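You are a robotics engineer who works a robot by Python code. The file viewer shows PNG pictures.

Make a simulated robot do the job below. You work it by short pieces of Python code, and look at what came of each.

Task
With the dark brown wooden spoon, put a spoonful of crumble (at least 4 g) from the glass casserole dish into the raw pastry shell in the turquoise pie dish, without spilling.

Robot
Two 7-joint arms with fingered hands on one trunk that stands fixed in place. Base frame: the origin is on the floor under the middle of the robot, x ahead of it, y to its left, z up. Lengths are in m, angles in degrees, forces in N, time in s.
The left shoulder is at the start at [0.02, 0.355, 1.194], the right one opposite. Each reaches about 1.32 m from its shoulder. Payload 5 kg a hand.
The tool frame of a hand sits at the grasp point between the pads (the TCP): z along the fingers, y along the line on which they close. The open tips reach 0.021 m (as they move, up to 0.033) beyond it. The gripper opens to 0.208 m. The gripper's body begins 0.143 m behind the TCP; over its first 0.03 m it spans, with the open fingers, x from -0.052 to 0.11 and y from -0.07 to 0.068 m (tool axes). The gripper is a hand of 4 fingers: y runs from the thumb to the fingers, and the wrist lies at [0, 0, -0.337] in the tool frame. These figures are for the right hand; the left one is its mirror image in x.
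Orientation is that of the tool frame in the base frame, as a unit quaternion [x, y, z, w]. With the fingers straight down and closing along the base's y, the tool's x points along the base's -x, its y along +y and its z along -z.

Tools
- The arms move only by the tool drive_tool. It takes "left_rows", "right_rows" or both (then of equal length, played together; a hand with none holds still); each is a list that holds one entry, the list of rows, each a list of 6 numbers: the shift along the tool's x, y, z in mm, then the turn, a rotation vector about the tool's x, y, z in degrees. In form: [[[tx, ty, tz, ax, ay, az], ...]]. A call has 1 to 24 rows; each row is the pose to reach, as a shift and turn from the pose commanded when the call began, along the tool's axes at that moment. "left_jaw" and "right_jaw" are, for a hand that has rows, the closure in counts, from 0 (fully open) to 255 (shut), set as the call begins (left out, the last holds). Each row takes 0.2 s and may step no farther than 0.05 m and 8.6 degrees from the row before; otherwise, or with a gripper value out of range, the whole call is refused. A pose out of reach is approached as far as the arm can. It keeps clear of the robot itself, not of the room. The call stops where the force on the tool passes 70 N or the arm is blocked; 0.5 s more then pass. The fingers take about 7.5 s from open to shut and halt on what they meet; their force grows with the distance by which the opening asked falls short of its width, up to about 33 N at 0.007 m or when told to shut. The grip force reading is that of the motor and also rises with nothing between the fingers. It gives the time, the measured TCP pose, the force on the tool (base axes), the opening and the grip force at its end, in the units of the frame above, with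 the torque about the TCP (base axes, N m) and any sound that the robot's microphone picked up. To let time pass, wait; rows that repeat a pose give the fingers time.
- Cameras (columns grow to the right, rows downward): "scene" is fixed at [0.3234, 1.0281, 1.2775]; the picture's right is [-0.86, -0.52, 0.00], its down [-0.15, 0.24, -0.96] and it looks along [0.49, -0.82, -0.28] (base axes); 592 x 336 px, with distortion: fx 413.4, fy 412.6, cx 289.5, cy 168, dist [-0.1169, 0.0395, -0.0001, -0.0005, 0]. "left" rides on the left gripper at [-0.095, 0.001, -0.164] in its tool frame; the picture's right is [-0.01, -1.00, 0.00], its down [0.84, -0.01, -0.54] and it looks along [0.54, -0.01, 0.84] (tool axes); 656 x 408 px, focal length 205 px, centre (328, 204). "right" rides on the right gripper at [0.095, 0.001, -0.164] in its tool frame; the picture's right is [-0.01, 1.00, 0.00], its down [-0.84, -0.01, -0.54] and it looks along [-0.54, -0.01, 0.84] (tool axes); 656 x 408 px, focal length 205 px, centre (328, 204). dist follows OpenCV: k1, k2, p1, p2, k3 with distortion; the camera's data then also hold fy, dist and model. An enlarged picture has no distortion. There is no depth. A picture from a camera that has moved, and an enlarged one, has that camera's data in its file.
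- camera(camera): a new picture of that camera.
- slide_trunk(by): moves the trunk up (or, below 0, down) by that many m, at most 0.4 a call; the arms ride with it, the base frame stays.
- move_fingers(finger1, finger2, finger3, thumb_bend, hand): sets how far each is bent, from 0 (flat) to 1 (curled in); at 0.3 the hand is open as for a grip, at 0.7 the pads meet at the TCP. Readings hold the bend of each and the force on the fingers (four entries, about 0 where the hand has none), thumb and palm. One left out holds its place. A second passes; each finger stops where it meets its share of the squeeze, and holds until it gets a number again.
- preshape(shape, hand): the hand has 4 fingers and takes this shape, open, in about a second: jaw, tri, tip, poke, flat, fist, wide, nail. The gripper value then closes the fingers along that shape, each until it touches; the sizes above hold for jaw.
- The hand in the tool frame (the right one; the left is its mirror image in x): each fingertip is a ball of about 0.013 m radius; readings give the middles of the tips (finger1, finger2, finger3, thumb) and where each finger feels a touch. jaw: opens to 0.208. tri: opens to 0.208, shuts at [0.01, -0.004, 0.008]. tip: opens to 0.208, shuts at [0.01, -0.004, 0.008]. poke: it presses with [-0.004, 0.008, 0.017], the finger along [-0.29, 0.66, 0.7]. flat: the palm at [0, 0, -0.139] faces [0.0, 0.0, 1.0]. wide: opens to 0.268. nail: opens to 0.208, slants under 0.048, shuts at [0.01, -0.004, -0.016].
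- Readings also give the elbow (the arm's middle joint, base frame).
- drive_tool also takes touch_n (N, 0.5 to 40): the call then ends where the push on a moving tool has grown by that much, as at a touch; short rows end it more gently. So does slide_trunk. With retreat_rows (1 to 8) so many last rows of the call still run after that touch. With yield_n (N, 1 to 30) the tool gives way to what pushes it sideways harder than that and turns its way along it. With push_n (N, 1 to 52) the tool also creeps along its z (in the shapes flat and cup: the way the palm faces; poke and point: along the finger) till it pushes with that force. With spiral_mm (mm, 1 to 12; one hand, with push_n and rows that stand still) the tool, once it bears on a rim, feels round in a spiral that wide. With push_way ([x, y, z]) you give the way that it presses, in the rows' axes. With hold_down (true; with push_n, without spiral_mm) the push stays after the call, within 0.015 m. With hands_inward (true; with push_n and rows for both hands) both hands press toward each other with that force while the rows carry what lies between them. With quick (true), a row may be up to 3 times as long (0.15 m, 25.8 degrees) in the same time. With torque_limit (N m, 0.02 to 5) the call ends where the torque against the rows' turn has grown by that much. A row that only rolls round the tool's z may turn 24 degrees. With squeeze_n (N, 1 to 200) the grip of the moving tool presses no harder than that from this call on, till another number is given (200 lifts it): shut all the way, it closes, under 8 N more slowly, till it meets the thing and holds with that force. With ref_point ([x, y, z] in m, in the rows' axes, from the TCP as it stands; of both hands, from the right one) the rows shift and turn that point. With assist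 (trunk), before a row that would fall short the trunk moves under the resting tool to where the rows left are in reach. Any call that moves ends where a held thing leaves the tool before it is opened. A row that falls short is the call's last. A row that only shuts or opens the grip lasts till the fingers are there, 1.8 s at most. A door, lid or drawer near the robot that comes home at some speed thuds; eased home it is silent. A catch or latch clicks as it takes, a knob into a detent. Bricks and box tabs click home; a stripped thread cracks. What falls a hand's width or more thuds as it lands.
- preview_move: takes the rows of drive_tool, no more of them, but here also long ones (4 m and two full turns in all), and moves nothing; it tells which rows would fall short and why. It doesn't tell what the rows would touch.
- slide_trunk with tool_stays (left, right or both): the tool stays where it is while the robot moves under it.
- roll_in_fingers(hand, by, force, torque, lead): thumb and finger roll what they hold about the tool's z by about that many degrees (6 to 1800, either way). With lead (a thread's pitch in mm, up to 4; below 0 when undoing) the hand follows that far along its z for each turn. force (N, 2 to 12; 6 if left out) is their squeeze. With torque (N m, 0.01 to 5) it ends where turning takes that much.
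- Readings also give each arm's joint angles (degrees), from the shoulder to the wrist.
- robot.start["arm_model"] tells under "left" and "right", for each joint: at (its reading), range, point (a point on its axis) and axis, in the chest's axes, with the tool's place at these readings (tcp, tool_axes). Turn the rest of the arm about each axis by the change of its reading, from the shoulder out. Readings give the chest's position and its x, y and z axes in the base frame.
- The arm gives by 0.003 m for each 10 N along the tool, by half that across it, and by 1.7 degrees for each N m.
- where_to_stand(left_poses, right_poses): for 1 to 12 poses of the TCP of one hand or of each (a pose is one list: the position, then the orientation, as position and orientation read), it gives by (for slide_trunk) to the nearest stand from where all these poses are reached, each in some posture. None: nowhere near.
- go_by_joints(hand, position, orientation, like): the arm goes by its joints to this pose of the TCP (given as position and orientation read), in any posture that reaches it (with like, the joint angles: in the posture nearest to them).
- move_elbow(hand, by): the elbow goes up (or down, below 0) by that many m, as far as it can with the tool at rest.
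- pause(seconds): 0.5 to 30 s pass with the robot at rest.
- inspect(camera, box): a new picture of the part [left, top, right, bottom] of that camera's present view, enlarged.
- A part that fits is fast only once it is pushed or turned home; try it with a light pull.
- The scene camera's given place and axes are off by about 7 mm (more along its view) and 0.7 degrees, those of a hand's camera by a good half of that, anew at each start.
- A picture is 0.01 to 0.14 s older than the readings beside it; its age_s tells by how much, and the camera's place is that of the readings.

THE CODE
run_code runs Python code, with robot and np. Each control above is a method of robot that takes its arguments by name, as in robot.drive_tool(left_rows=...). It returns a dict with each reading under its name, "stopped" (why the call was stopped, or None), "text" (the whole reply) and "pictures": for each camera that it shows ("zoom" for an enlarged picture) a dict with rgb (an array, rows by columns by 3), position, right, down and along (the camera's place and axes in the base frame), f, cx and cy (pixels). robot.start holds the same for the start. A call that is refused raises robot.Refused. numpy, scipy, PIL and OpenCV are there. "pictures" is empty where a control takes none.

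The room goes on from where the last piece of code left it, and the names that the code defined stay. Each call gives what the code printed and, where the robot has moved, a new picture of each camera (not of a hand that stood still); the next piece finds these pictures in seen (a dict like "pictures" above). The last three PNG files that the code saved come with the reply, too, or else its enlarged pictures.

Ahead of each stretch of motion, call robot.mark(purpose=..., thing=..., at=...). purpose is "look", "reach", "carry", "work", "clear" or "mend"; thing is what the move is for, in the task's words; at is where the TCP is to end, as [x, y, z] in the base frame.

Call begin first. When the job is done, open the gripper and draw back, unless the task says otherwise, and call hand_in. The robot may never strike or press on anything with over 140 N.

Request:
begin()

```text
The code runs in /workdir/runs/start0.
time: 0.0
left_position: [0.4189, 0.388, 1.1554]
left_orientation: [-0.17, 0.986, 0.0, 0.0]
left_contact_force: [-0.6, 0.0, -0.4]
left_torque: [-0.01, -0.02, 0.0]
left_gripper_width: 0.2077
left_grip_force: 0.1
left_shape: jaw
left_bend: [0.3, 0.3, 0.3, 0.3]
left_finger forces: [0.0, 0.0, 0.0, 0.1, 0.1, 0.0]
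left_fingertips: [[-0.0286, 0.1167, 0.0079], [0.0294, 0.1164, 0.0088], [0.0295, -0.1172, 0.0085], [-0.0288, -0.1169, 0.0082]]
left_joint angles: [-6.1, 131.7, 32.5, 127.8, -43.9, 80.7, -22.0]
left_elbow: [0.0914, 0.7221, 1.5438]
right_position: [0.4671, 0.0005, 1.1753]
right_orientation: [-0.169, 0.986, 0.0, 0.0]
right_contact_force: [-0.1, 1.0, 0.3]
right_torque: [0.02, 0.0, -0.01]
right_gripper_width: 0.2079
right_grip_force: 0.0
right_shape: jaw
right_bend: [0.3, 0.3, 0.3, 0.3]
right_finger forces: [0.0, 0.0, 0.0, 0.0, 0.1, 0.0]
right_fingertips: [[0.0284, 0.1167, 0.0091], [-0.0287, 0.1165, 0.0086], [-0.0296, -0.1155, 0.0088], [0.0293, -0.1171, 0.0081]]
right_joint angles: [107.0, 13.8, -69.5, 105.4, 113.5, -108.1, -11.0]
right_elbow: [0.5001, -0.4418, 1.3529]
trunk travel left (down, up): [-0.572, 0.049]
chest position: [0.0005, 0.001, 1.1939]
chest axes: [[1.0, 0.0, -0.0009], [0.0, 1.0, 0.0], [0.0009, 0.0, 1.0]]
at 0 s; pictures: scene, right, left
```

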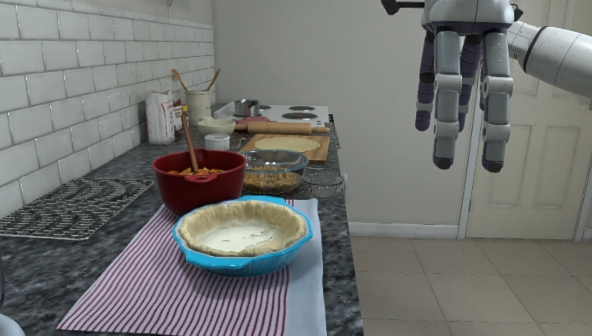

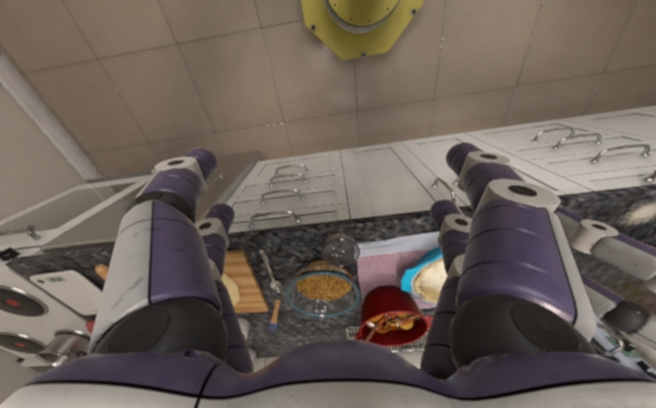

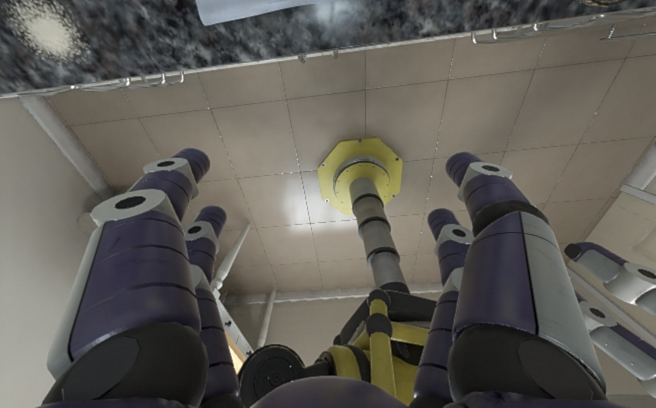

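```python
from PIL import Image
import json
print(robot.start.keys())
for k,v in robot.start['pictures'].items():
    print(k,{a:b for a,b in v.items() if a!='rgb'})
print(robot.start['arm_model'])
z1=robot.inspect(camera='scene',box=[130,80,370,216])
z2=robot.inspect(camera='right',box=[240,220,460,357])
z3=robot.inspect(camera='scene',box=[140,95,260,220])
for i,z in enumerate([z1,z2,z3]):
    print({a:b for a,b in z['pictures']['zoom'].items() if a!='rgb'}, z['pictures']['zoom']['rgb'].shape)
```

```text
dict_keys(['stopped', 'text', 'time', 'left_position', 'left_orientation', 'left_contact_force', 'left_torque', 'left_gripper_width', 'left_grip_force', 'left_shape', 'left_bend', 'left_finger forces', 'left_fingertips', 'left_joint angles', 'left_elbow', 'right_position', 'right_orientation', 'right_contact_force', 'right_torque', 'right_gripper_width', 'right_grip_force', 'right_shape', 'right_bend', 'right_finger forces', 'right_fingertips', 'right_joint angles', 'right_elbow', 'trunk travel left (down, up)', 'chest position', 'chest axes', 'pictures', 'arm_model'])
scene {'position': array([0.3234, 1.0281, 1.2775]), 'right': array([-0.8572, -0.515 ,  0.    ]), 'down': array([-0.1454,  0.242 , -0.9593]), 'along': array([ 0.494 , -0.8223, -0.2824]), 'f': 413.4, 'cx': 289.5, 'cy': 168.0, 'fy': 412.6, 'dist': array([-1.169e-01,  3.950e-02, -1.000e-04, -5.000e-04,  0.000e+00]), 'model': 'radial', 'age_s': 0.032}
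right {'position': array([ 0.3775, -0.029 ,  1.3397]), 'right': array([-3.200e-01,  9.474e-01,  9.000e-04]), 'down': array([0.7977, 0.2689, 0.5397]), 'along': array([ 0.5111,  0.1734, -0.8418]), 'f': 205.1, 'cx': 328.0, 'cy': 204.0, 'age_s': 0.02}
left {'position': array([0.5075, 0.4207, 1.3187]), 'right': array([ 3.469e-01, -9.379e-01,  9.000e-04]), 'down': array([-0.7909, -0.292 ,  0.5378]), 'along': array([-0.5041, -0.1873, -0.8431]), 'f': 205.1, 'cx': 328.0, 'cy': 204.0, 'age_s': 0.036}
{'left': {'at': [-6.11, 131.66, 32.49, 127.78, -43.91, 80.69, -21.98], 'range': [[-66.0, 170.0], [-23.0, 147.0], [-147.0, 147.0], [2.0, 144.0], [-164.0, 164.0], [-115.0, 115.0], [-172.0, 172.0]], 'point': [[0.02, 0.2686, 0.0], [0.02, 0.3553, 0.0], [0.0309, 0.4696, 0.101], [0.0889, 0.7228, 0.3483], [0.2094, 0.6253, 0.3506], [0.4183, 0.3886, 0.2992], [0.4184, 0.3886, 0.2442]], 'axis': [[0.0, -1.0, 0.0], [0.9943, 0.0, -0.1065], [-0.0708, -0.7472, -0.6609], [0.467, 0.5606, -0.6839], [-0.6533, 0.7399, 0.1605], [0.7497, 0.6618, 0.001], [-0.0016, 0.0003, 1.0]], 'slides': [False, False, False, False, False, False, False], 'tcp': [0.4189, 0.3885, -0.0379], 'tool_axes': [[-0.9429, -0.333, -0.0014], [-0.333, 0.9429, -0.0008], [0.0016, -0.0003, -1.0]]}, 'right': {'at': [107.03, 13.8, -69.51, 105.36, 113.53, -108.07, -11.04], 'range': [[-66.0, 170.0], [-23.0, 147.0], [-147.0, 147.0], [2.0, 144.0], [-164.0, 164.0], [-115.0, 115.0], [-172.0, 172.0]], 'point': [[0.02, -0.2686, 0.0], [0.02, -0.3553, 0.0], [0.162, -0.3918, 0.0435], [0.4974, -0.443, 0.1598], [0.5109, -0.3011, 0.2206], [0.4665, -0.0002, 0.3199], [0.4665, -0.0002, 0.2649]], 'axis': [[0.0, -1.0, 0.0], [0.2928, 0.0, -0.9562], [0.9286, -0.2385, 0.2843], [-0.3541, -0.3399, 0.8713], [-0.1387, 0.9404, 0.3105], [0.9893, 0.1457, 0.0007], [0.0007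, 0.0004, -1.0]], 'slides': [False, False, False, False, False, False, False], 'tcp': [0.4667, -0.0001, -0.0172], 'tool_axes': [[-0.9431, -0.3324, -0.0008], [-0.3324, 0.9431, 0.0002], [0.0007, 0.0004, -1.0]]}}
{'position': array([0.3234, 1.0281, 1.2775]), 'right': array([-0.8572, -0.515 ,  0.    ]), 'down': array([-0.1454,  0.242 , -0.9593]), 'along': array([ 0.494 , -0.8223, -0.2824]), 'f': 994.0, 'cx': 394.1, 'cy': 216.6, 'age_s': 0.032} (335, 592, 3)
{'position': array([ 0.3775, -0.029 ,  1.3397]), 'right': array([-3.200e-01,  9.474e-01,  9.000e-04]), 'down': array([0.7977, 0.2689, 0.5397]), 'along': array([ 0.5111,  0.1734, -0.8418]), 'f': 610.9, 'cx': 262.5, 'cy': -47.6, 'age_s': 0.02} (408, 656, 3)
{'position': array([0.3234, 1.0281, 1.2775]), 'right': array([-0.8572, -0.515 ,  0.    ]), 'down': array([-0.1454,  0.242 , -0.9593]), 'along': array([ 0.494 , -0.8223, -0.2824]), 'f': 1085.6, 'cx': 534.6, 'cy': 195.5, 'age_s': 0.032} (335, 592, 3)
at 0 s; pictures: 002_zoom.png, 003_zoom.png, 004_zoom.png
```

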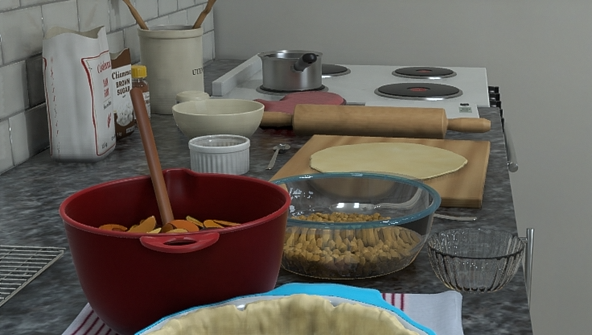

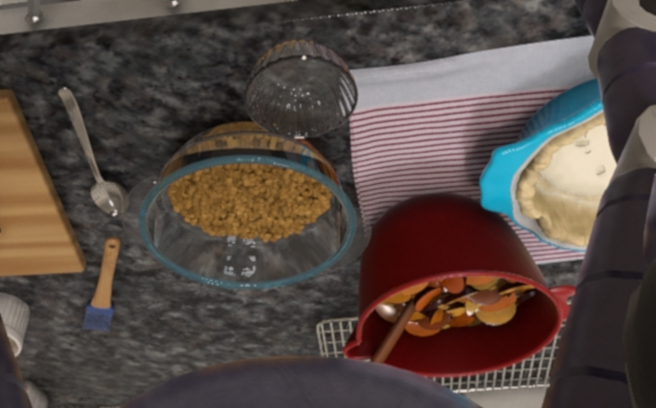

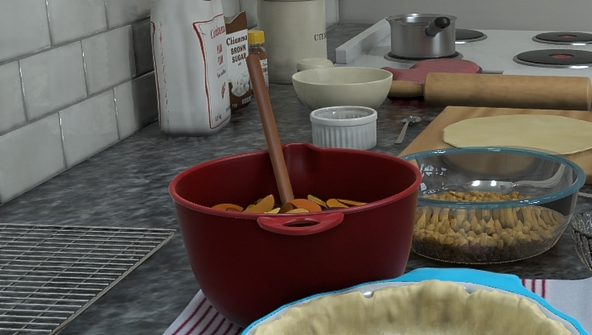

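```python
z1=robot.inspect(camera='scene',box=[150,60,250,116])
z2=robot.inspect(camera='right',box=[345,285,455,353])
z3=robot.inspect(camera='scene',box=[145,105,275,185])
Z={'crock':z1['pictures']['zoom'],'rbowl':z2['pictures']['zoom'],'sbowl':z3['pictures']['zoom']}
```

```text
at 0 s; pictures: 005_zoom.png, 006_zoom.png, 007_zoom.png
```

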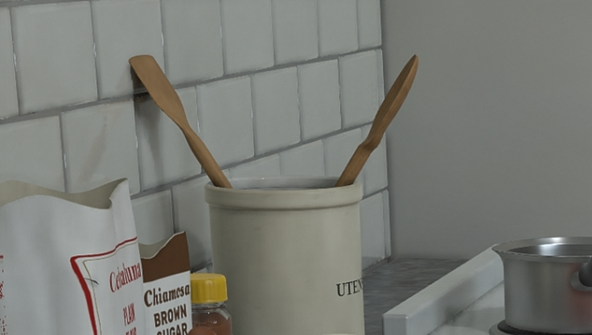

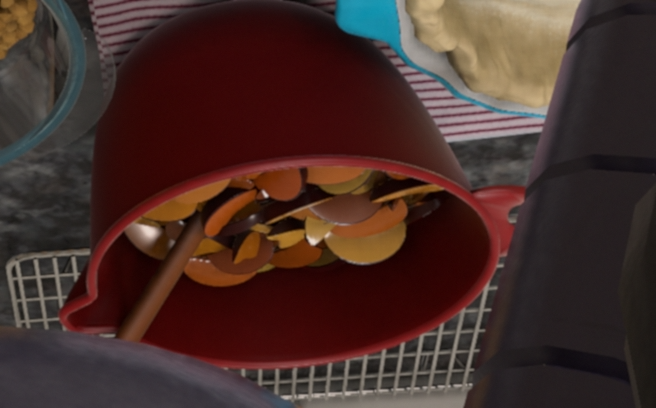

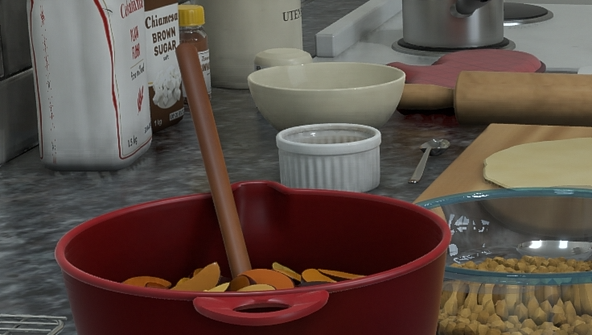

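```python
import cv2
from scipy.spatial.transform import Rotation as Rot
from scipy.optimize import least_squares
np.set_printoptions(precision=4,suppress=True,linewidth=150)
def ray(c,u,v):
    if 'dist' in c and c.get('dist') is not None:
        K=np.array([[c['f'],0,c['cx']],[0,c.get('fy',c['f']),c['cy']],[0,0,1]])
        x,y=cv2.undistortPoints(np.array([[[u,v]]],float),K,np.array(c['dist']))[0,0]
    else:
        x=(u-c['cx'])/c['f'];y=(v-c['cy'])/c.get('fy',c['f'])
    d=np.array(c['right'])*x+np.array(c['down'])*y+np.array(c['along'])
    return np.array(c['position']),d/np.linalg.norm(d)
def proj(c,P):
    P=np.atleast_2d(P)-np.array(c['position'])
    x=P@c['right'];y=P@c['down'];z=P@c['along']
    x=x/z;y=y/z
    if 'dist' in c and c.get('dist') is not None:
        k1,k2,p1,p2,k3=c['dist'];r2=x*x+y*y
        s=1+k1*r2+k2*r2*r2+k3*r2**3
        x,y=x*s+2*p1*x*y+p2*(r2+2*x*x),y*s+p1*(r2+2*y*y)+2*p2*x*y
    return np.stack([c['cx']+c['f']*x,c['cy']+c.get('fy',c['f'])*y],1)
def onz(c,u,v,z):
    o,d=ray(c,u,v);return o+d*(z-o[2])/d[2]
def tri(*obs):
    A=np.zeros((3,3));b=np.zeros(3)
    R=[ray(*o) for o in obs]
    for o,d in R:
        M=np.eye(3)-np.outer(d,d);A+=M;b+=M@o
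    P=np.linalg.solve(A,b)
    return P,[np.linalg.norm(np.cross(P-o,d)) for o,d in R]
def zoom(cam,box):
    return robot.inspect(camera=cam,box=box)['pictures']['zoom']
def save(c,name,pts=None,lines=None,scale=1):
    im=np.ascontiguousarray(c['rgb']).copy()
    if scale!=1: im=cv2.resize(im,None,fx=scale,fy=scale,interpolation=cv2.INTER_CUBIC)
    if pts is not None:
        for p in proj(c,np.array(pts)):
            if np.all(np.abs(p)<5000): cv2.circle(im,(int(round((p[0]+.5)*scale-.5)),int(round((p[1]+.5)*scale-.5))),2,(0,255,0),-1)
    if lines is not None:
        for L in lines:
            p=((proj(c,np.array(L))+.5)*scale-.5)
            cv2.polylines(im,[np.clip(p,-5000,5000).round().astype(np.int32)],False,(0,255,255),1)
    Image.fromarray(im).save(name)
sb=Z['sbowl'];rb=Z['rbowl']
print('spoon at fruit',tri((sb,241,272),(rb,197,228)))
print('spout',tri((sb,255,184),(rb,63,318)))
# planes of the handle
def plane(c,a,b):
    o,d1=ray(c,*a);_,d2=ray(c,*b);n=np.cross(d1,d2);n/=np.linalg.norm(n);return o,n
o1,n1=plane(sb,(186,47),(241,272));o2,n2=plane(rb,(128,336),(197,228))
d=np.cross(n1,n2);d/=np.linalg.norm(d);d*=np.sign(d[2]);print('dir',d,np.degrees(np.arccos(abs(n1@n2))))
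for uv in [(186,44),(241,272)]:
    o,r=ray(sb,*uv);t=((o2-o)@n2)/(r@n2);print(uv,o+r*t,t)
Z['spie']=zoom('scene',[160,185,325,279])
Z['scas']=zoom('scene',[230,140,350,208])
Z['rcas']=zoom('right',[268,228,420,323])
```

```text
spoon at fruit (array([0.9833, 0.3483, 0.9927]), [np.float64(0.008897180897303857), np.float64(0.008897180897303895)])
spout (array([1.0303, 0.2845, 1.0258]), [np.float64(0.0076633847649433835), np.float64(0.007663384764943577)])
dir [ 0.637  -0.4532  0.6235] 67.60050276570378
(186, 44) [1.11   0.2584 1.1081] 1.113497175888458
(241, 272) [0.9967 0.3395 0.9966] 1.0031829787785491
at 0 s; pictures: 008_zoom.png, 009_zoom.png, 010_zoom.png
```

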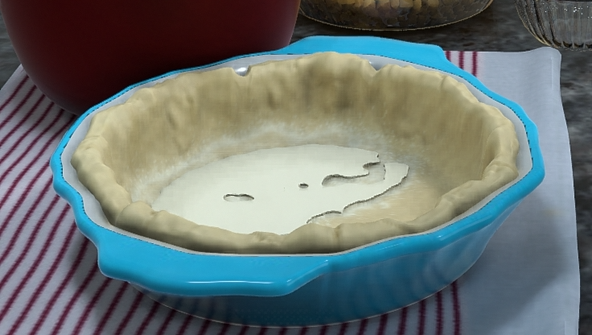

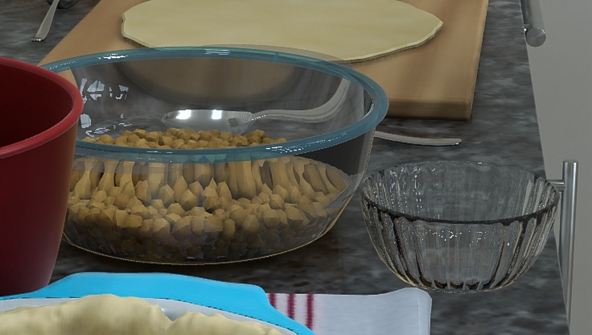

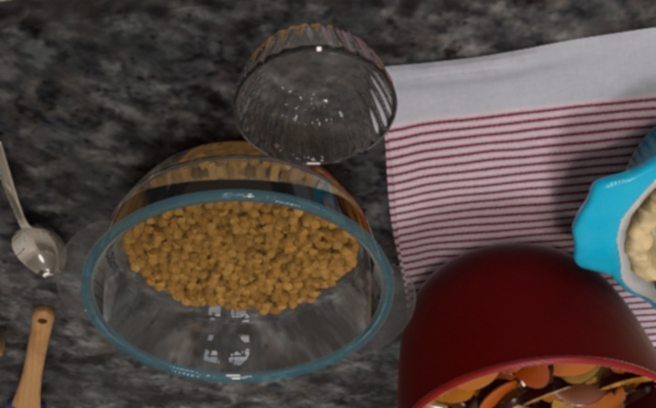

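```python
S=robot.start
def pose(r,h):
    return np.array(r[h+'_position']),Rot.from_quat(r[h+'_orientation']).as_matrix()
tips=[]
for h in ['left','right']:
    p,R=pose(S,h)
    tips+= [p+R@np.array(t) for t in S[h+'_fingertips']]
tips=np.array(tips);print(tips);print(proj(S['pictures']['scene'],tips))
Z['sfing']=zoom('scene',[380,70,560,180])
save(Z['sfing'],'a.png',tips,scale=2)
save(S['pictures']['scene'],'b.png',scale=2)
save(S['pictures']['right'],'c.png',scale=2)
```

```text
[[ 0.4068  0.5075  1.1475]
 [ 0.3522  0.4878  1.1466]
 [ 0.4304  0.2677  1.1469]
 [ 0.4852  0.2875  1.1472]
 [ 0.4015  0.1011  1.1662]
 [ 0.4554  0.1199  1.1667]
 [ 0.5335 -0.0986  1.1665]
 [ 0.4785 -0.1197  1.1672]]
[[447.3601 157.2635]
 [494.9701 160.4146]
 [459.2612 126.0188]
 [425.7905 124.4138]
 [487.4556 105.9242]
 [459.4062 104.5254]
 [442.2163  93.0454]
 [465.144   93.5543]]
at 0 s; pictures: a.png, b.png, c.png
```

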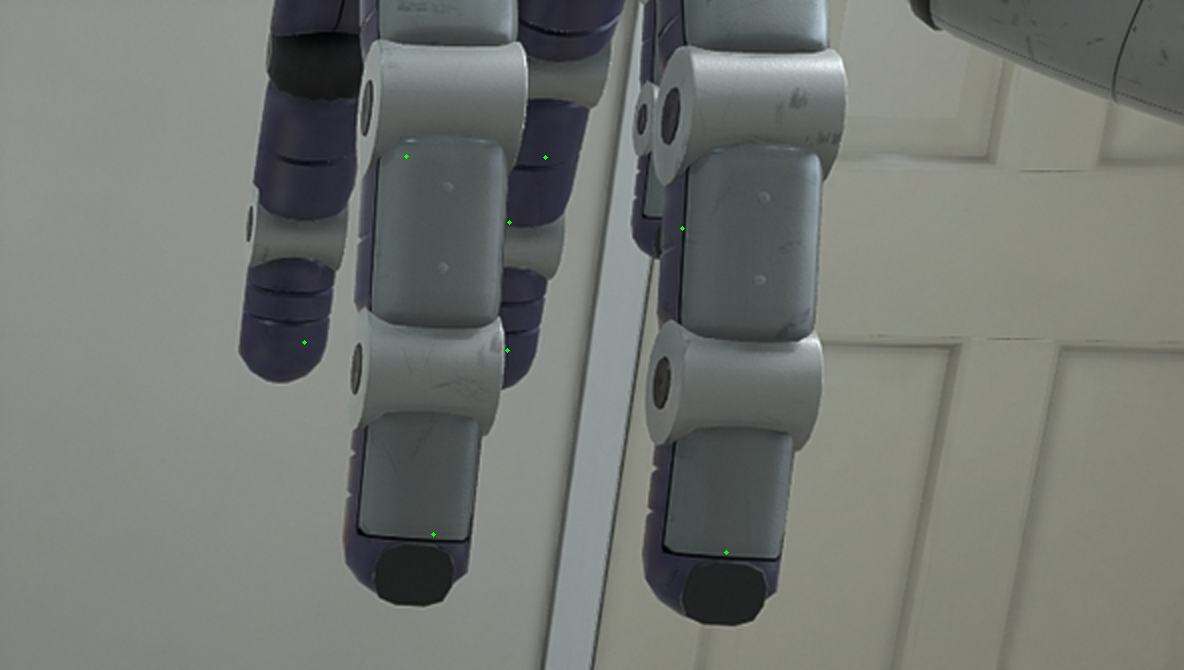

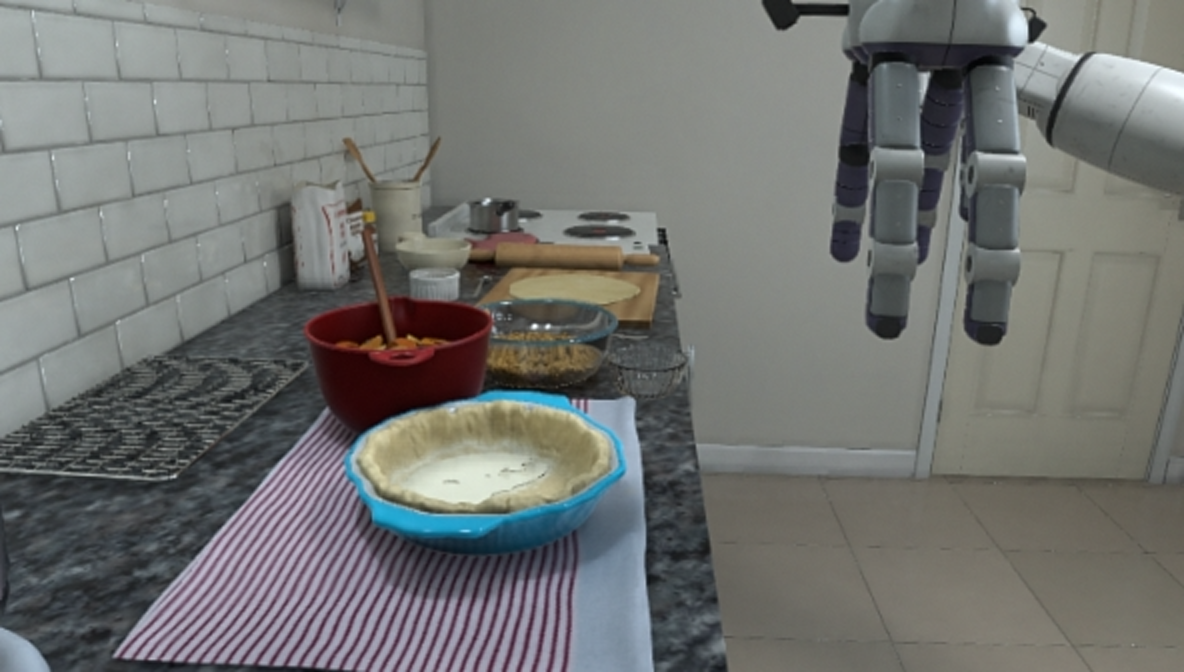

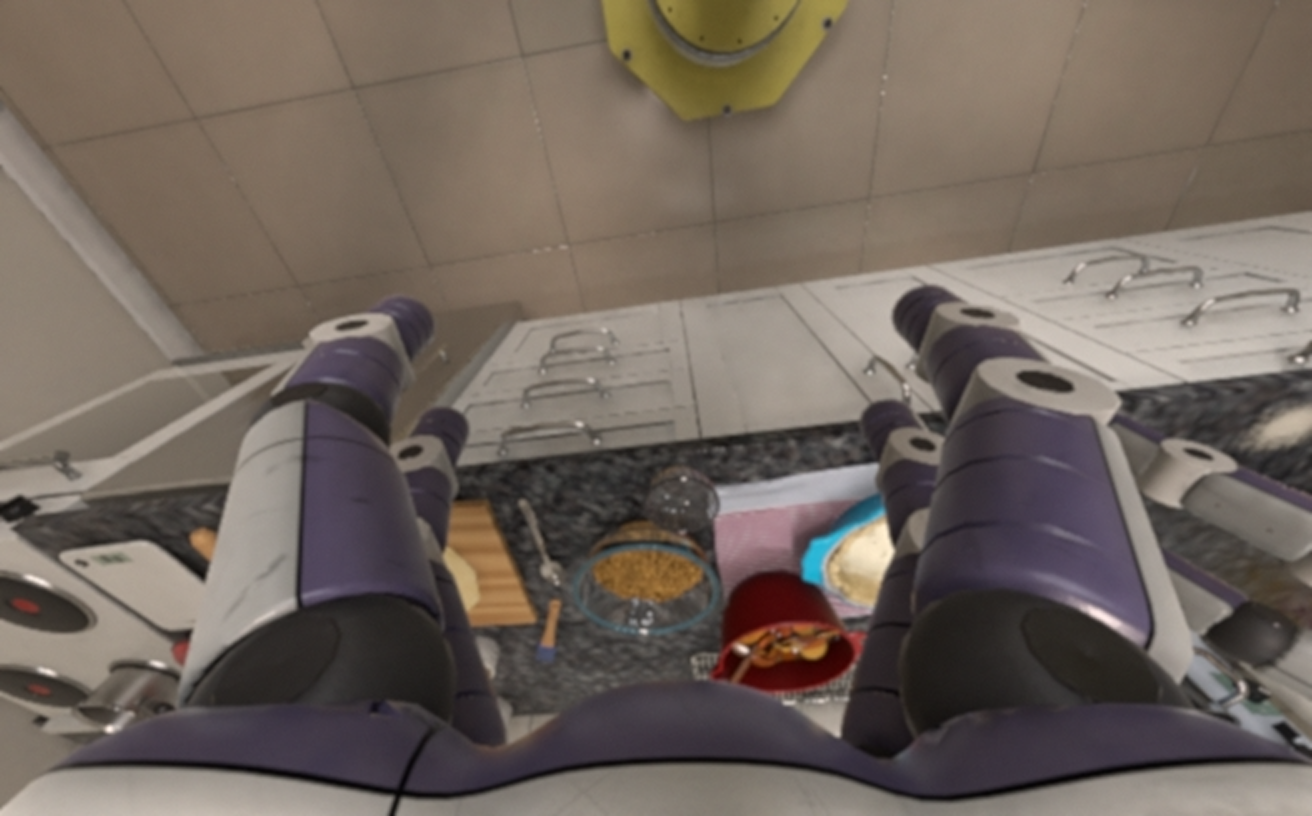

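```python
Z['ltowel']=zoom('left',[170,0,360,118])
Z['stop']=zoom('scene',[0,0,240,136])
Z['rwide']=zoom('right',[440,180,656,400])
```

```text
at 0 s; pictures: 012_zoom.png, 013_zoom.png, 014_zoom.png
```

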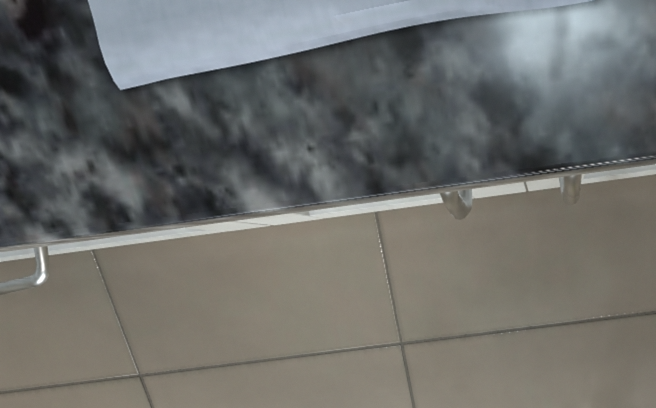

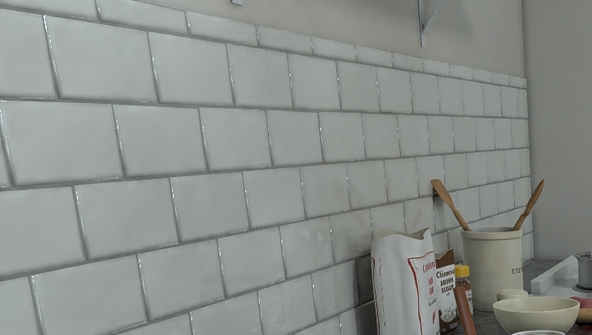

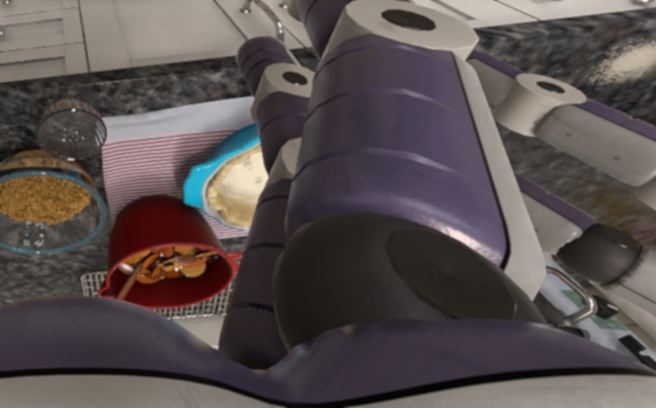

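```python
def corr(c,e):
    # e: shift (cam axes) and rotvec (cam axes)
    M=np.stack([c['right'],c['down'],c['along']],1)
    M2=M@Rot.from_rotvec(e[3:6]).as_matrix()
    c2=dict(c);c2['position']=np.array(c['position'])+M@e[:3]
    c2['right'],c2['down'],c2['along']=M2.T
    return c2
SC=S['pictures']['scene'];RC=S['pictures']['right'];LC=S['pictures']['left']
Z['r2']=dict(RC,f=610.9,cx=262.5,cy=-47.6)
Z['s2']={k:SC[k] for k in ['position','right','down','along']};Z['s2'].update(f=994.0,cx=394.1,cy=216.6)
th=np.linspace(0,2*np.pi,721)
def circ(q): return np.stack([q[0]+q[3]*np.cos(th),q[1]+q[3]*np.sin(th),q[2]+0*th],1)
def dcurve(c,P,uvs):
    p=proj(c,P);out=[]
    for uv in uvs:
        dd=np.linalg.norm(p[:-1]-uv,axis=1);i=dd.argmin();t=p[i+1]-p[i];t/=np.linalg.norm(t)
        w=np.array(uv)-p[i];out.append((t[0]*w[1]-t[1]*w[0])/c['f'])
    return out
def dpt(c,P,uv): return list((proj(c,P)[0]-uv)/c['f'])
cas_s=[(60,65),(120,55),(200,50),(280,56),(345,72),(381,100),(365,127),(300,146),(210,155),(130,152),(85,147)]
cas_r=[(86,285),(110,238),(170,205),(240,195),(310,206),(365,240),(388,288),(365,335),(310,364),(236,377),(165,366),(110,334)]
red_s=[(60,252),(100,216),(170,198),(350,195),(420,211),(447,235),(420,263),(360,281),(150,293),(90,278)]
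red_r=[(93,270),(130,218),(200,180),(290,161),(380,167),(460,195),(497,245),(460,302),(380,344),(280,362),(200,357)]
sm_s=[(361,190),(400,168),(460,160),(530,170),(559,197),(520,218),(460,222),(400,214)]
sm_r=[(235,108),(262,62),(315,47),(372,65),(397,108),(372,148),(315,164),(258,148)]
def res(x):
    es,er,el=x[0:6],x[6:12],x[12:18]
    h,a,w0=x[18:21];cas=x[21:25];red=x[25:29];sm=x[29:33];t1=np.r_[x[33:35],h+.002];t2=np.r_[x[35:37],h+.002]
    n=np.array([np.cos(a),np.sin(a),0]);u=np.array([np.sin(a),-np.cos(a),0])
    edge=np.array([n*w0+u*s+[0,0,h] for s in np.linspace(-0.7,1.0,200)])
    r=[]
    sf=corr(Z['sfing'],es)
    for i,uv in [(0,(407,545)),(1,(711,562)),(3,(283,341))]:
        r+=list(np.array(dpt(sf,tips[i],np.array(uv)/2))/2)
    r+=dcurve(corr(Z['scas'],es),circ(cas),cas_s)+dcurve(corr(Z['rcas'],er),circ(cas),cas_r)
    r+=dcurve(corr(Z['sbowl'],es),circ(red),red_s)+dcurve(corr(Z['rbowl'],er),circ(red),red_r)
    r+=dcurve(corr(Z['scas'],es),circ(sm),sm_s)+dcurve(corr(Z['rcas'],er),circ(sm),sm_r)
    r+=list(np.array(dpt(corr(Z['scas'],es),t1,(431,291))+dpt(corr(Z['rcas'],er),t1,(385,66)))/2)
    r+=dpt(corr(Z['ltowel'],el),t2,(121,89))
    r+=dcurve(corr(SC,es),edge[30:],[(364,334),(350,235),(344,185)])
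    r+=dcurve(corr(RC,er),edge,[(250,230),(325,222),(400,213),(600,191)])
    r+=dcurve(corr(Z['ltowel'],el),edge,[(10,245),(300,206),(640,158)])
    sp=x[37:40];r+=dpt(corr(Z['scas'],es),sp,(462,143))+dpt(corr(Z['r2'],er),sp,(63,88))
    bc=x[40:43];r+=dpt(corr(Z['scas'],es),bc,(471,104))+dpt(corr(Z['r2'],er),bc,(9,95))
    r=list(np.array(r)/0.0015)
    r+=list(es[:3]/[.005,.005,.008])+list(es[3:]/.008)+list(er[:3]/.003)+list(er[3:]/.005)+list(el[:3]/.003)+list(el[3:]/.005)
    return np.array(r)
x0=np.r_[np.zeros(18),.91,.47,.68,.93,.16,.99,.1,.95,.39,1.03,.11,.79,.14,.96,.05,.73,.25,.5,.65,.8,0,.92,.85,-.05,.93]
sol=least_squares(res,x0,loss='soft_l1');x=sol.x
print(sol.fun.round(1))
print('es',x[:6],'er',x[6:12],'el',x[12:18]);print('h,a,w',x[18],np.degrees(x[19]),x[20]);print('cas',x[21:25],'red',x[25:29],'sm',x[29:33],x[33:])
es,er,el=x[0:6],x[6:12],x[12:18];H=x[18];CAS=x[21:25];RED=x[25:29];SM=x[29:33]
sb=corr(Z['sbowl'],es);rb=corr(Z['rbowl'],er)
o1,n1=plane(sb,(186,47),(241,272));o2,n2=plane(rb,(128,336),(197,228))
d=np.cross(n1,n2);d/=np.linalg.norm(d);d*=np.sign(d[2]);print('dir',d)
for uv in [(186,44),(241,272)]:
    o,r=ray(sb,*uv);t=((o2-o)@n2)/(r@n2);print(uv,o+r*t,t, 'px size',t/sb['f'])
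nw=np.array([np.cos(x[19]),np.sin(x[19]),0])
print('wall',[onz(corr(SC,es),u,v,H)@nw for u,v in [(10,213),(100,168),(135,148)]])
sp=corr(Z['spie'],es)
for zz in [H+.05,H+.06]:
    print([onz(sp,u,v,zz) for u,v in [(75,165),(518,150),(320,55),(280,240)]])
print(tri((sp,310,37),(corr(Z['rcas'],er),577,262)),tri((sp,440,46),(corr(Z['rcas'],er),594,182)))
```

```text
[ 0.6 -0.7 -1.   0.1  1.   0.1 -0.1 -0.2  0.3  0.3  0.1  0.   0.8  0.1  0.1 -0.1  0.3  0.  -0.9 -0.3  0.5  0.9 -0.7 -0.1  0.1 -1.2  0.5  0.8  0.
 -0.1  0.8  0.8 -0.2 -0.2  0.4  0.2 -0.4  0.6  0.  -0.2 -0.2  0.8  0.8 -1.5 -1.8  1.2 -0.4  0.1 -0.1 -0.6  0.3 -1.1  0.2  0.7 -0.  -0.1 -0.1  0.1
 -0.7  1.   0.6 -1.7 -0.2  1.   0.1 -0.2 -5.2  7.5 -0.3 -1.1  0.   0.   0.1 -1.4  0.   0.6 -0.7  1.3  0.1 -0.2  0.7 -0.5 -0.4 -0.5  0.  -0.3  0.4
  0.5 -0.   0.3  0.7 -0.6  0.2 -1.   0.4 -1.8 -0.   0.8 -0.2 -0.5 -0.1  0.4  0.1  0.5  0.4 -0.5 -0.2  0.3]
es [ 0.0036 -0.0028  0.0017 -0.0082  0.0031 -0.0145] er [-0.0001  0.0023 -0.0005 -0.0026 -0.0005  0.0022] el [ 0.0002  0.0015  0.0011 -0.0023 -0.001   0.0017]
h,a,w 0.8899904011219109 26.48451484027772 0.6718805571896056
cas [0.9165 0.1363 0.9778 0.1041] red [0.9426 0.3721 1.0247 0.1011] sm [0.7523 0.1341 0.9544 0.0505] [ 0.7558  0.1896  0.4972  0.624   0.854  -0.0746  0.9101  0.8698 -0.1215  0.9199]
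dir [ 0.6456 -0.4488  0.6179]
(186, 44) [1.0954 0.2657 1.1   ] 1.0984317388024092 px size 0.0006465166208372038
(241, 272) [0.9826 0.3446 0.9915] 0.9909710894306002 px size 0.0005832672686466157
wall [np.float64(1.481451043681762), np.float64(1.452363807590319), np.float64(1.4533152741225726)]
[array([0.8544, 0.5304, 0.94  ]), array([0.6648, 0.3857, 0.94  ]), array([0.8407, 0.3304, 0.94  ]), array([0.7123, 0.5363, 0.94  ])]
[array([0.8387, 0.5449, 0.95  ]), array([0.6547, 0.4045, 0.95  ]), array([0.8255, 0.3508, 0.95  ]), array([0.7008, 0.5506, 0.95  ])]
(array([0.8282, 0.3568, 0.9629]), [np.float64(0.00041989369522275145), np.float64(0.0004198936952228318)]) (array([0.7519, 0.3261, 0.9624]), [np.float64(0.0013183263007293406), np.float64(0.001318326300729141)])
at 0 s; pictures: none, as the robot has not moved
```

```python
from scipy.spatial.transform import Slerp
def Rsp(az,el_,roll=0):
    # left tool frame: x toward the spoon's head; handle points to azimuth az, elevation el_
    a,e=np.radians([az,el_]);d=np.array([np.cos(a)*np.cos(e),np.sin(a)*np.cos(e),np.sin(e)])
    X=-d;Zt=np.array([np.cos(a)*np.sin(e),np.sin(a)*np.sin(e),-np.cos(e)]);Y=np.cross(Zt,X)
    return np.stack([X,Y,Zt],1)@Rot.from_euler('x',roll,degrees=True).as_matrix()
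def torows(p0,R0,poses):
    return [[float(v) for v in np.r_[R0.T@(p-p0)*1000,Rot.from_matrix(R0.T@R).as_rotvec(degrees=True)]] for p,R in poses]
E=np.array([1.0954,0.2657,1.1]);dh=d.copy()
az0=np.degrees(np.arctan2(dh[1],dh[0]));el0=np.degrees(np.arcsin(dh[2]));print(az0,el0)
Rg=Rsp(az0,el0);G=E-0.048*dh
cmd=pose(S,'left')
def byhead(hp,az,e,roll=0,L=0.22):
    R=Rsp(az,e,roll);return np.array(hp)-L*R[:,0],R
for az in [-100,-120,-140]:
  for roll in [90,-90]:
    seq=[(G-0.08*Rg[:,2],Rg),(G,Rg),byhead([.93,.38,.94],az0,70),byhead([.94,.37,1.08],az0,70),byhead([.9165,.136,1.05],az,55),byhead([.9165,.136,.93],az,55)]
    f=-np.array([np.cos(np.radians(az)),np.sin(np.radians(az)),0])
    seq+=[byhead(np.array([.9165,.136,.92])+.045*f,az,28),byhead(np.array([.9165,.136,1.0])+.06*f,az,5),byhead([.73,.49,1.03],-85,5),byhead([.73,.49,.97],-85,35,roll)]
    r=robot.preview_move(left_rows=[torows(*cmd,seq)]);print(az,roll,r['text'],(seq[-1][0]-.337*seq[-1][1][:,2]))
print(r.keys())
```

```text
-34.802096178582936 38.162431151739234
-100 90 left hand would fall short: row 2, 5, 6, 7, 8, 9, 10 (row 2: joint 1, 2 at its end (1 is at the shoulder); short by 0.046 m and 0.0 degrees; no clear posture reaches the last pose from here; with assist the robot looks for a place from which the rows are in reach)
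left fingertips at the last pose, as now bent (base frame): [[0.746, 0.219, 1.018], [0.742, 0.266, 0.984], [0.73, 0.4, 1.176], [0.734, 0.353, 1.209]] [1.0814 0.3398 1.0962]
-100 -90 left hand would fall short: row 2, 5, 6, 7, 8, 9, 10 (row 2: joint 1, 2 at its end (1 is at the shoulder); short by 0.046 m and 0.0 degrees; another posture of the arm reaches the last pose; with assist the robot looks for a place from which the rows are in reach)
left fingertips at the last pose, as now bent (base frame): [[0.75, 0.354, 1.209], [0.746, 0.402, 1.176], [0.758, 0.268, 0.984], [0.762, 0.22, 1.018]] [0.41   0.2811 1.0962]
-120 90 left hand would fall short: row 2, 5, 6, 7, 8, 9, 10 (row 2: joint 1, 2 at its end (1 is at the shoulder); short by 0.046 m and 0.0 degrees; no clear posture reaches the last pose from here; with assist the robot looks for a place from which the rows are in reach)
left fingertips at the last pose, as now bent (base frame): [[0.746, 0.219, 1.018], [0.742, 0.266, 0.984], [0.73, 0.4, 1.176], [0.734, 0.353, 1.209]] [1.0814 0.3398 1.0962]
-120 -90 left hand would fall short: row 2, 5, 6, 7, 8, 9, 10 (row 2: joint 1, 2 at its end (1 is at the shoulder); short by 0.046 m and 0.0 degrees; another posture of the arm reaches the last pose; with assist the robot looks for a place from which the rows are in reach)
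left fingertips at the last pose, as now bent (base frame): [[0.75, 0.354, 1.209], [0.746, 0.402, 1.176], [0.758, 0.268, 0.984], [0.762, 0.22, 1.018]] [0.41   0.2811 1.0962]
-140 90 left hand would fall short: row 2, 5, 6, 7, 8, 9, 10 (row 2: joint 1, 2 at its end (1 is at the shoulder); short by 0.046 m and 0.0 degrees; no clear posture reaches the last pose from here; with assist the robot looks for a place from which the rows are in reach)
left fingertips at the last pose, as now bent (base frame): [[0.746, 0.219, 1.018], [0.742, 0.266, 0.984], [0.73, 0.4, 1.176], [0.734, 0.353, 1.209]] [1.0814 0.3398 1.0962]
-140 -90 left hand would fall short: row 2, 5, 6, 7, 8, 9, 10 (row 2: joint 1, 2 at its end (1 is at the shoulder); short by 0.046 m and 0.0 degrees; another posture of the arm reaches the last pose; with assist the robot looks for a place from which the rows are in reach)
left fingertips at the last pose, as now bent (base frame): [[0.75, 0.354, 1.209], [0.746, 0.402, 1.176], [0.758, 0.268, 0.984], [0.762, 0.22, 1.018]] [0.41   0.2811 1.0962]
dict_keys(['stopped', 'text', 'left hand would fall short', 'left fingertips at the last pose, as now bent (base frame)', 'pictures'])
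at 0 s; pictures: scene
```

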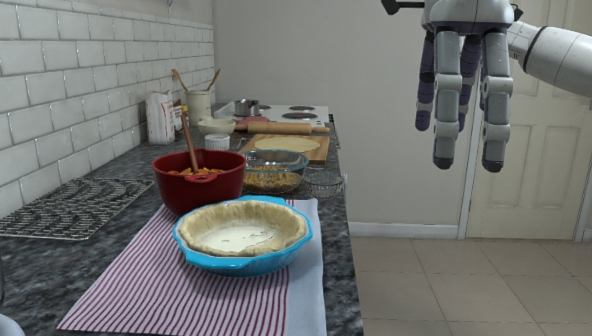

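```python
AM=S['arm_model'];CH=np.array(S['chest position'])
def fk(q,h='left',ch=None):
    m=AM[h];R=np.eye(3);t=np.zeros(3);pts=[];axs=[]
    ch=CH if ch is None else ch
    for i in range(7):
        a=np.array(m['axis'][i]);a=a/np.linalg.norm(a);p=np.array(m['point'][i])
        pts.append(R@p+t+ch);axs.append(R@a)
        Ri=Rot.from_rotvec(a*np.radians(q[i]-m['at'][i])).as_matrix()
        t=R@(p-Ri@p)+t;R=R@Ri
    return R@np.array(m['tcp'])+t+ch,R@np.array(m['tool_axes']).T,np.array(pts),np.array(axs)
def ik(p,R,q0,h='left',ch=None,it=200,w=0.0):
    q=np.array(q0,float);rg=np.array(AM[h]['range'])
    for k in range(it):
        P,Q,pts,axs=fk(q,h,ch)
        e=np.r_[p-P,0.3*Rot.from_matrix(R@Q.T).as_rotvec()]
        if np.linalg.norm(e)<1e-4:break
        J=np.vstack([np.cross(axs,P-pts).T,0.3*axs.T])
        dq=J.T@np.linalg.solve(J@J.T+1e-4*np.eye(6),e)
        dq=np.degrees(dq);dq*=min(1,15/np.abs(dq).max())
        q=np.clip(q+dq,rg[:,0],rg[:,1])
    return q,np.linalg.norm(e),pts[3]
rng=np.random.default_rng(0);rg=np.array(AM['left']['range'])
sols=[]
for k in range(60):
    q,e,elb=ik(G,Rg,rng.uniform(rg[:,0],rg[:,1]),it=80)
    if e<1e-3:sols.append((q,elb))
for q,elb in sorted(sols,key=lambda s:(s[0][5]>0,s[0][2])):print(q.round(0),elb.round(2))
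```

```text
[ 116.   27. -126.   60.  132.  -45.   74.] [0.45 0.56 1.38]
[ 115.   28. -124.   60.  130.  -46.   75.] [0.45 0.57 1.37]
[ 110.   30. -113.   60.  118.  -51.   79.] [0.46 0.58 1.34]
[ 109.   30. -112.   60.  117.  -51.   79.] [0.46 0.58 1.33]
[ 106.   31. -104.   60.  110.  -54.   81.] [0.46 0.59 1.31]
[100.  32. -92.  60. 100. -59.  83.] [0.47 0.59 1.27]
[ 70.   3.   1.  60.  23. -98.  62.] [0.51 0.39 1.06]
[ 70.   3.   2.  60.  22. -98.  61.] [0.51 0.38 1.06]
[  73.   -9.   24.   60.   -2. -101.   48.] [0.51 0.29 1.08]
[  74.  -11.   27.   60.   -5. -100.   46.] [0.51 0.28 1.09]
[ 79. -18.  45.  60. -22. -98.  37.] [0.51 0.23 1.13]
[ 84. -22.  58.  60. -34. -95.  31.] [0.51 0.2  1.17]
[112. -23. 117.  60. -80. -72.  16.] [0.47 0.19 1.36]
[ 123.  -13.  147.   60. -106.  -56.   17.] [0.46 0.26 1.44]
[ 123.   20. -147.   60.  -22.   39. -119.] [0.44 0.51 1.43]
[ 123.   20. -147.   60.  -22.   39. -119.] [0.44 0.51 1.43]
[ 123.   20. -147.   60.  -22.   39. -119.] [0.44 0.51 1.43]
[ 122.   22. -142.   60.  -28.   40. -115.] [0.45 0.53 1.42]
[ 114.   28. -122.   60.  -53.   47. -104.] [0.45 0.57 1.36]
[ 95.  32. -82.  60. -87.  64. -97.] [0.47 0.59 1.24]
[  86.   29.  -61.   60. -103.   73.  -98.] [0.48 0.57 1.18]
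[  82.   27.  -53.   60. -108.   77.  -99.] [0.49 0.56 1.15]
[  78.   23.  -41.   60. -118.   82. -101.] [0.49 0.54 1.12]
[  77.   22.  -38.   60. -120.   84. -102.] [0.5  0.53 1.11]
[  74.   18.  -27.   60. -130.   89. -105.] [0.5  0.49 1.09]
[  71.   10.  -11.   60. -145.   95. -112.] [0.51 0.44 1.06]
[  71.    0.    6.   60. -163.   99. -121.] [0.51 0.36 1.06]
[  77.  -15.   38.   60.  164.   99. -139.] [0.51 0.24 1.11]
[  77.  -15.   38.   60.  164.   99. -139.] [0.51 0.24 1.11]
[ 123.  -13.  147.   60.   74.   56. -163.] [0.46 0.26 1.44]
at 0 s; pictures: none, as the robot has not moved
```

```python
def interp(a,b,n):
    sl=Slerp([0,1],Rot.from_matrix([a[1],b[1]]))
    return [(a[0]+(b[0]-a[0])*s,sl(s).as_matrix()) for s in np.linspace(0,1,n+1)[1:]]
def mkseq(az,azp=-85,roll=-90):
    seq=[(G,Rg),byhead([.93,.38,.94],az0,70),byhead([.94,.37,1.08],az0,70),byhead([.9165,.136,1.05],az,55),byhead([.9165,.136,.93],az,55)]
    f=-np.array([np.cos(np.radians(az)),np.sin(np.radians(az)),0])
    seq+=[byhead(np.array([.9165,.136,.92])+.045*f,az,28),byhead(np.array([.9165,.136,1.0])+.06*f,az,0),byhead([.73,.49,1.03],azp,0),byhead([.73,.49,.97],azp,35,roll)]
    return seq
for q0 in [[110,30,-113,60,118,-51,79],[110,30,-113,60,-62,51,-101]]:
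  for az in [-105,-125,-150]:
    seq=mkseq(az);q,_,_=ik(G,Rg,q0);print('az',az)
    for a,b in zip(seq[:-1],seq[1:]):
        em=0;m6=999
        for p,R in interp(a,b,10):
            q,e,elb=ik(p,R,q,it=30);em=max(em,e);m6=min(m6,abs(q[5]))
        print('  ',q.round(0),round(em,3),elb.round(2),p.round(3),round(m6))
```

```text
az -105
   [ 113.   55. -114.   92.  104.  -14.   88.] 0.0 [0.32 0.75 1.3 ] [0.992 0.337 1.147] 14
   [ 118.   51. -108.   86.  111.  -25.   86.] 0.0 [0.33 0.73 1.35] [1.002 0.327 1.287] 15
   [102.  10. -84.  30. 144. -94.  15.] 0.0 [0.52 0.41 1.31] [0.884 0.014 1.23 ] 31
   [ 95.  15. -85.  41. 143. -85.  13.] 0.0 [0.52 0.45 1.24] [0.884 0.014 1.11 ] 85
   [101.   9. -98.  46. 128. -83.  21.] 0.0 [0.52 0.4  1.29] [ 0.878 -0.008  1.023] 83
   [ 107.   -5. -110.   41.  117.  -89.   28.] 0.0 [0.51 0.28 1.33] [ 0.875 -0.019  1.   ] 83
   [ 120.   33. -115.   89.  115.  -83.   54.] 0.0 [0.42 0.6  1.41] [0.749 0.271 1.03 ] 83
   [ 111.   46. -128.  140.   -6.  -95.  151.] 0.0 [0.38 0.7  1.3 ] [0.746 0.31  1.096] 60
az -125
   [ 113.   55. -114.   92.  104.  -14.   88.] 0.0 [0.32 0.75 1.3 ] [0.992 0.337 1.147] 14
   [ 118.   51. -108.   86.  111.  -25.   86.] 0.0 [0.33 0.73 1.35] [1.002 0.327 1.287] 15
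   [ 103.    3.  -83.   17.  144. -110.    0.] 0.034 [0.51 0.28 1.32] [0.844 0.033 1.23 ] 32
   [  95.    2.  -81.   17.  138. -111.   -6.] 0.032 [0.52 0.28 1.26] [0.844 0.033 1.11 ] 110
   [ 98.   8. -91.  45. 124. -95.   4.] 0.005 [0.52 0.39 1.27] [0.831 0.014 1.023] 95
   [ 106.    4. -102.   59.  109.  -90.   18.] 0.0 [0.51 0.36 1.33] [0.825 0.005 1.   ] 90
   [ 115.   34. -107.   89.  110.  -88.   56.] 0.0 [0.43 0.61 1.37] [0.749 0.271 1.03 ] 88
   [ 103.   50. -119.  140.   -8.  -94.  144.] 0.0 [0.37 0.72 1.25] [0.746 0.31  1.096] 66
az -150
   [ 113.   55. -114.   92.  104.  -14.   88.] 0.0 [0.32 0.75 1.3 ] [0.992 0.337 1.147] 14
   [ 118.   51. -108.   86.  111.  -25.   86.] 0.0 [0.33 0.73 1.35] [1.002 0.327 1.287] 15
   [ 104.    2.  -86.   17.  144. -111.  -15.] 0.15 [0.51 0.27 1.32] [0.807 0.073 1.23 ] 35
   [  99.    1.  -97.   17.  148. -111.  -24.] 0.147 [0.52 0.26 1.26] [0.807 0.073 1.11 ] 111
   [ 108.    5. -117.   44.  145.  -99.  -26.] 0.113 [0.51 0.37 1.33] [0.787 0.061 1.023] 99
   [ 121.    8. -125.   74.  130.  -74.   -9.] 0.0 [0.47 0.39 1.44] [0.778 0.056 1.   ] 74
   [ 135.   22. -142.   89.  136.  -68.   43.] 0.0 [0.38 0.52 1.52] [0.749 0.271 1.03 ] 68
   [ 123.   36. -143.  140.   -1.  -96.  165.] 0.0 [0.39 0.64 1.4 ] [0.746 0.31  1.096] 39
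az -105
   [ 113.   55. -114.   92.  -76.   14.  -92.] 0.0 [0.32 0.75 1.3 ] [0.992 0.337 1.147] 14
   [ 118.   51. -108.   86.  -69.   25.  -94.] 0.0 [0.33 0.73 1.35] [1.002 0.327 1.287] 15
   [ 102.   10.  -84.   30.  -36.   94. -165.] 0.0 [0.52 0.41 1.31] [0.884 0.014 1.23 ] 31
   [  95.   15.  -85.   41.  -37.   85. -167.] 0.0 [0.52 0.45 1.24] [0.884 0.014 1.11 ] 85
   [ 101.    9.  -98.   46.  -52.   83. -159.] 0.0 [0.52 0.4  1.29] [ 0.878 -0.008  1.023] 83
   [ 107.   -5. -110.   41.  -63.   89. -152.] 0.0 [0.51 0.28 1.33] [ 0.875 -0.019  1.   ] 83
   [ 120.   33. -115.   89.  -65.   83. -126.] 0.0 [0.42 0.6  1.41] [0.749 0.271 1.03 ] 83
   [ 131.   26. -147.  140. -164.   96.   -1.] 0.064 [0.39 0.56 1.48] [0.746 0.31  1.096] 60
az -125
   [ 113.   55. -114.   92.  -76.   14.  -92.] 0.0 [0.32 0.75 1.3 ] [0.992 0.337 1.147] 14
   [ 118.   51. -108.   86.  -69.   25.  -94.] 0.0 [0.33 0.73 1.35] [1.002 0.327 1.287] 15
   [ 101.    3.  -73.   17.  -45.  111. -170.] 0.074 [0.51 0.28 1.32] [0.844 0.033 1.23 ] 33
   [  89.    1.  -41.   21.  -80.  115. -172.] 0.092 [0.52 0.3  1.26] [0.844 0.033 1.11 ] 112
   [  84.    3.  -49.   45.  -95.  111. -171.] 0.089 [0.53 0.36 1.16] [0.831 0.014 1.023] 111
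   [  86.    2.  -62.   59. -109.  111. -162.] 0.0 [0.53 0.34 1.18] [0.825 0.005 1.   ] 111
   [  85.   32.  -62.   89.  -95.  115. -121.] 0.0 [0.47 0.6  1.17] [0.749 0.271 1.03 ] 113
   [ 120.   40. -138.  142. -164.   97.  -20.] 0.147 [0.38 0.67 1.36] [0.746 0.31  1.096] 87
az -150
   [ 113.   55. -114.   92.  -76.   14.  -92.] 0.0 [0.32 0.75 1.3 ] [0.992 0.337 1.147] 14
   [ 118.   51. -108.   86.  -69.   25.  -94.] 0.0 [0.33 0.73 1.35] [1.002 0.327 1.287] 15
   [ 102.   -2.  -65.    7.  -53.  115. -172.] 0.169 [0.52 0.36 1.28] [0.807 0.073 1.23 ] 35
   [  95.   -3.  -59.    7.  -65.  115. -172.] 0.174 [0.53 0.35 1.22] [0.807 0.073 1.11 ] 115
   [  88.    5.  -61.   43.  -84.  115. -172.] 0.215 [0.53 0.37 1.19] [0.787 0.061 1.023] 115
   [  93.   13.  -77.   74.  -91.  104. -172.] 0.11 [0.52 0.44 1.23] [0.778 0.056 1.   ] 104
   [  93.   35.  -74.   89.  -88.  107. -120.] 0.003 [0.46 0.62 1.23] [0.749 0.271 1.03 ] 104
   [ 129.   29. -147.  141. -164.   96.   -5.] 0.103 [0.39 0.59 1.45] [0.746 0.31  1.096] 84
at 0 s; pictures: none, as the robot has not moved
```

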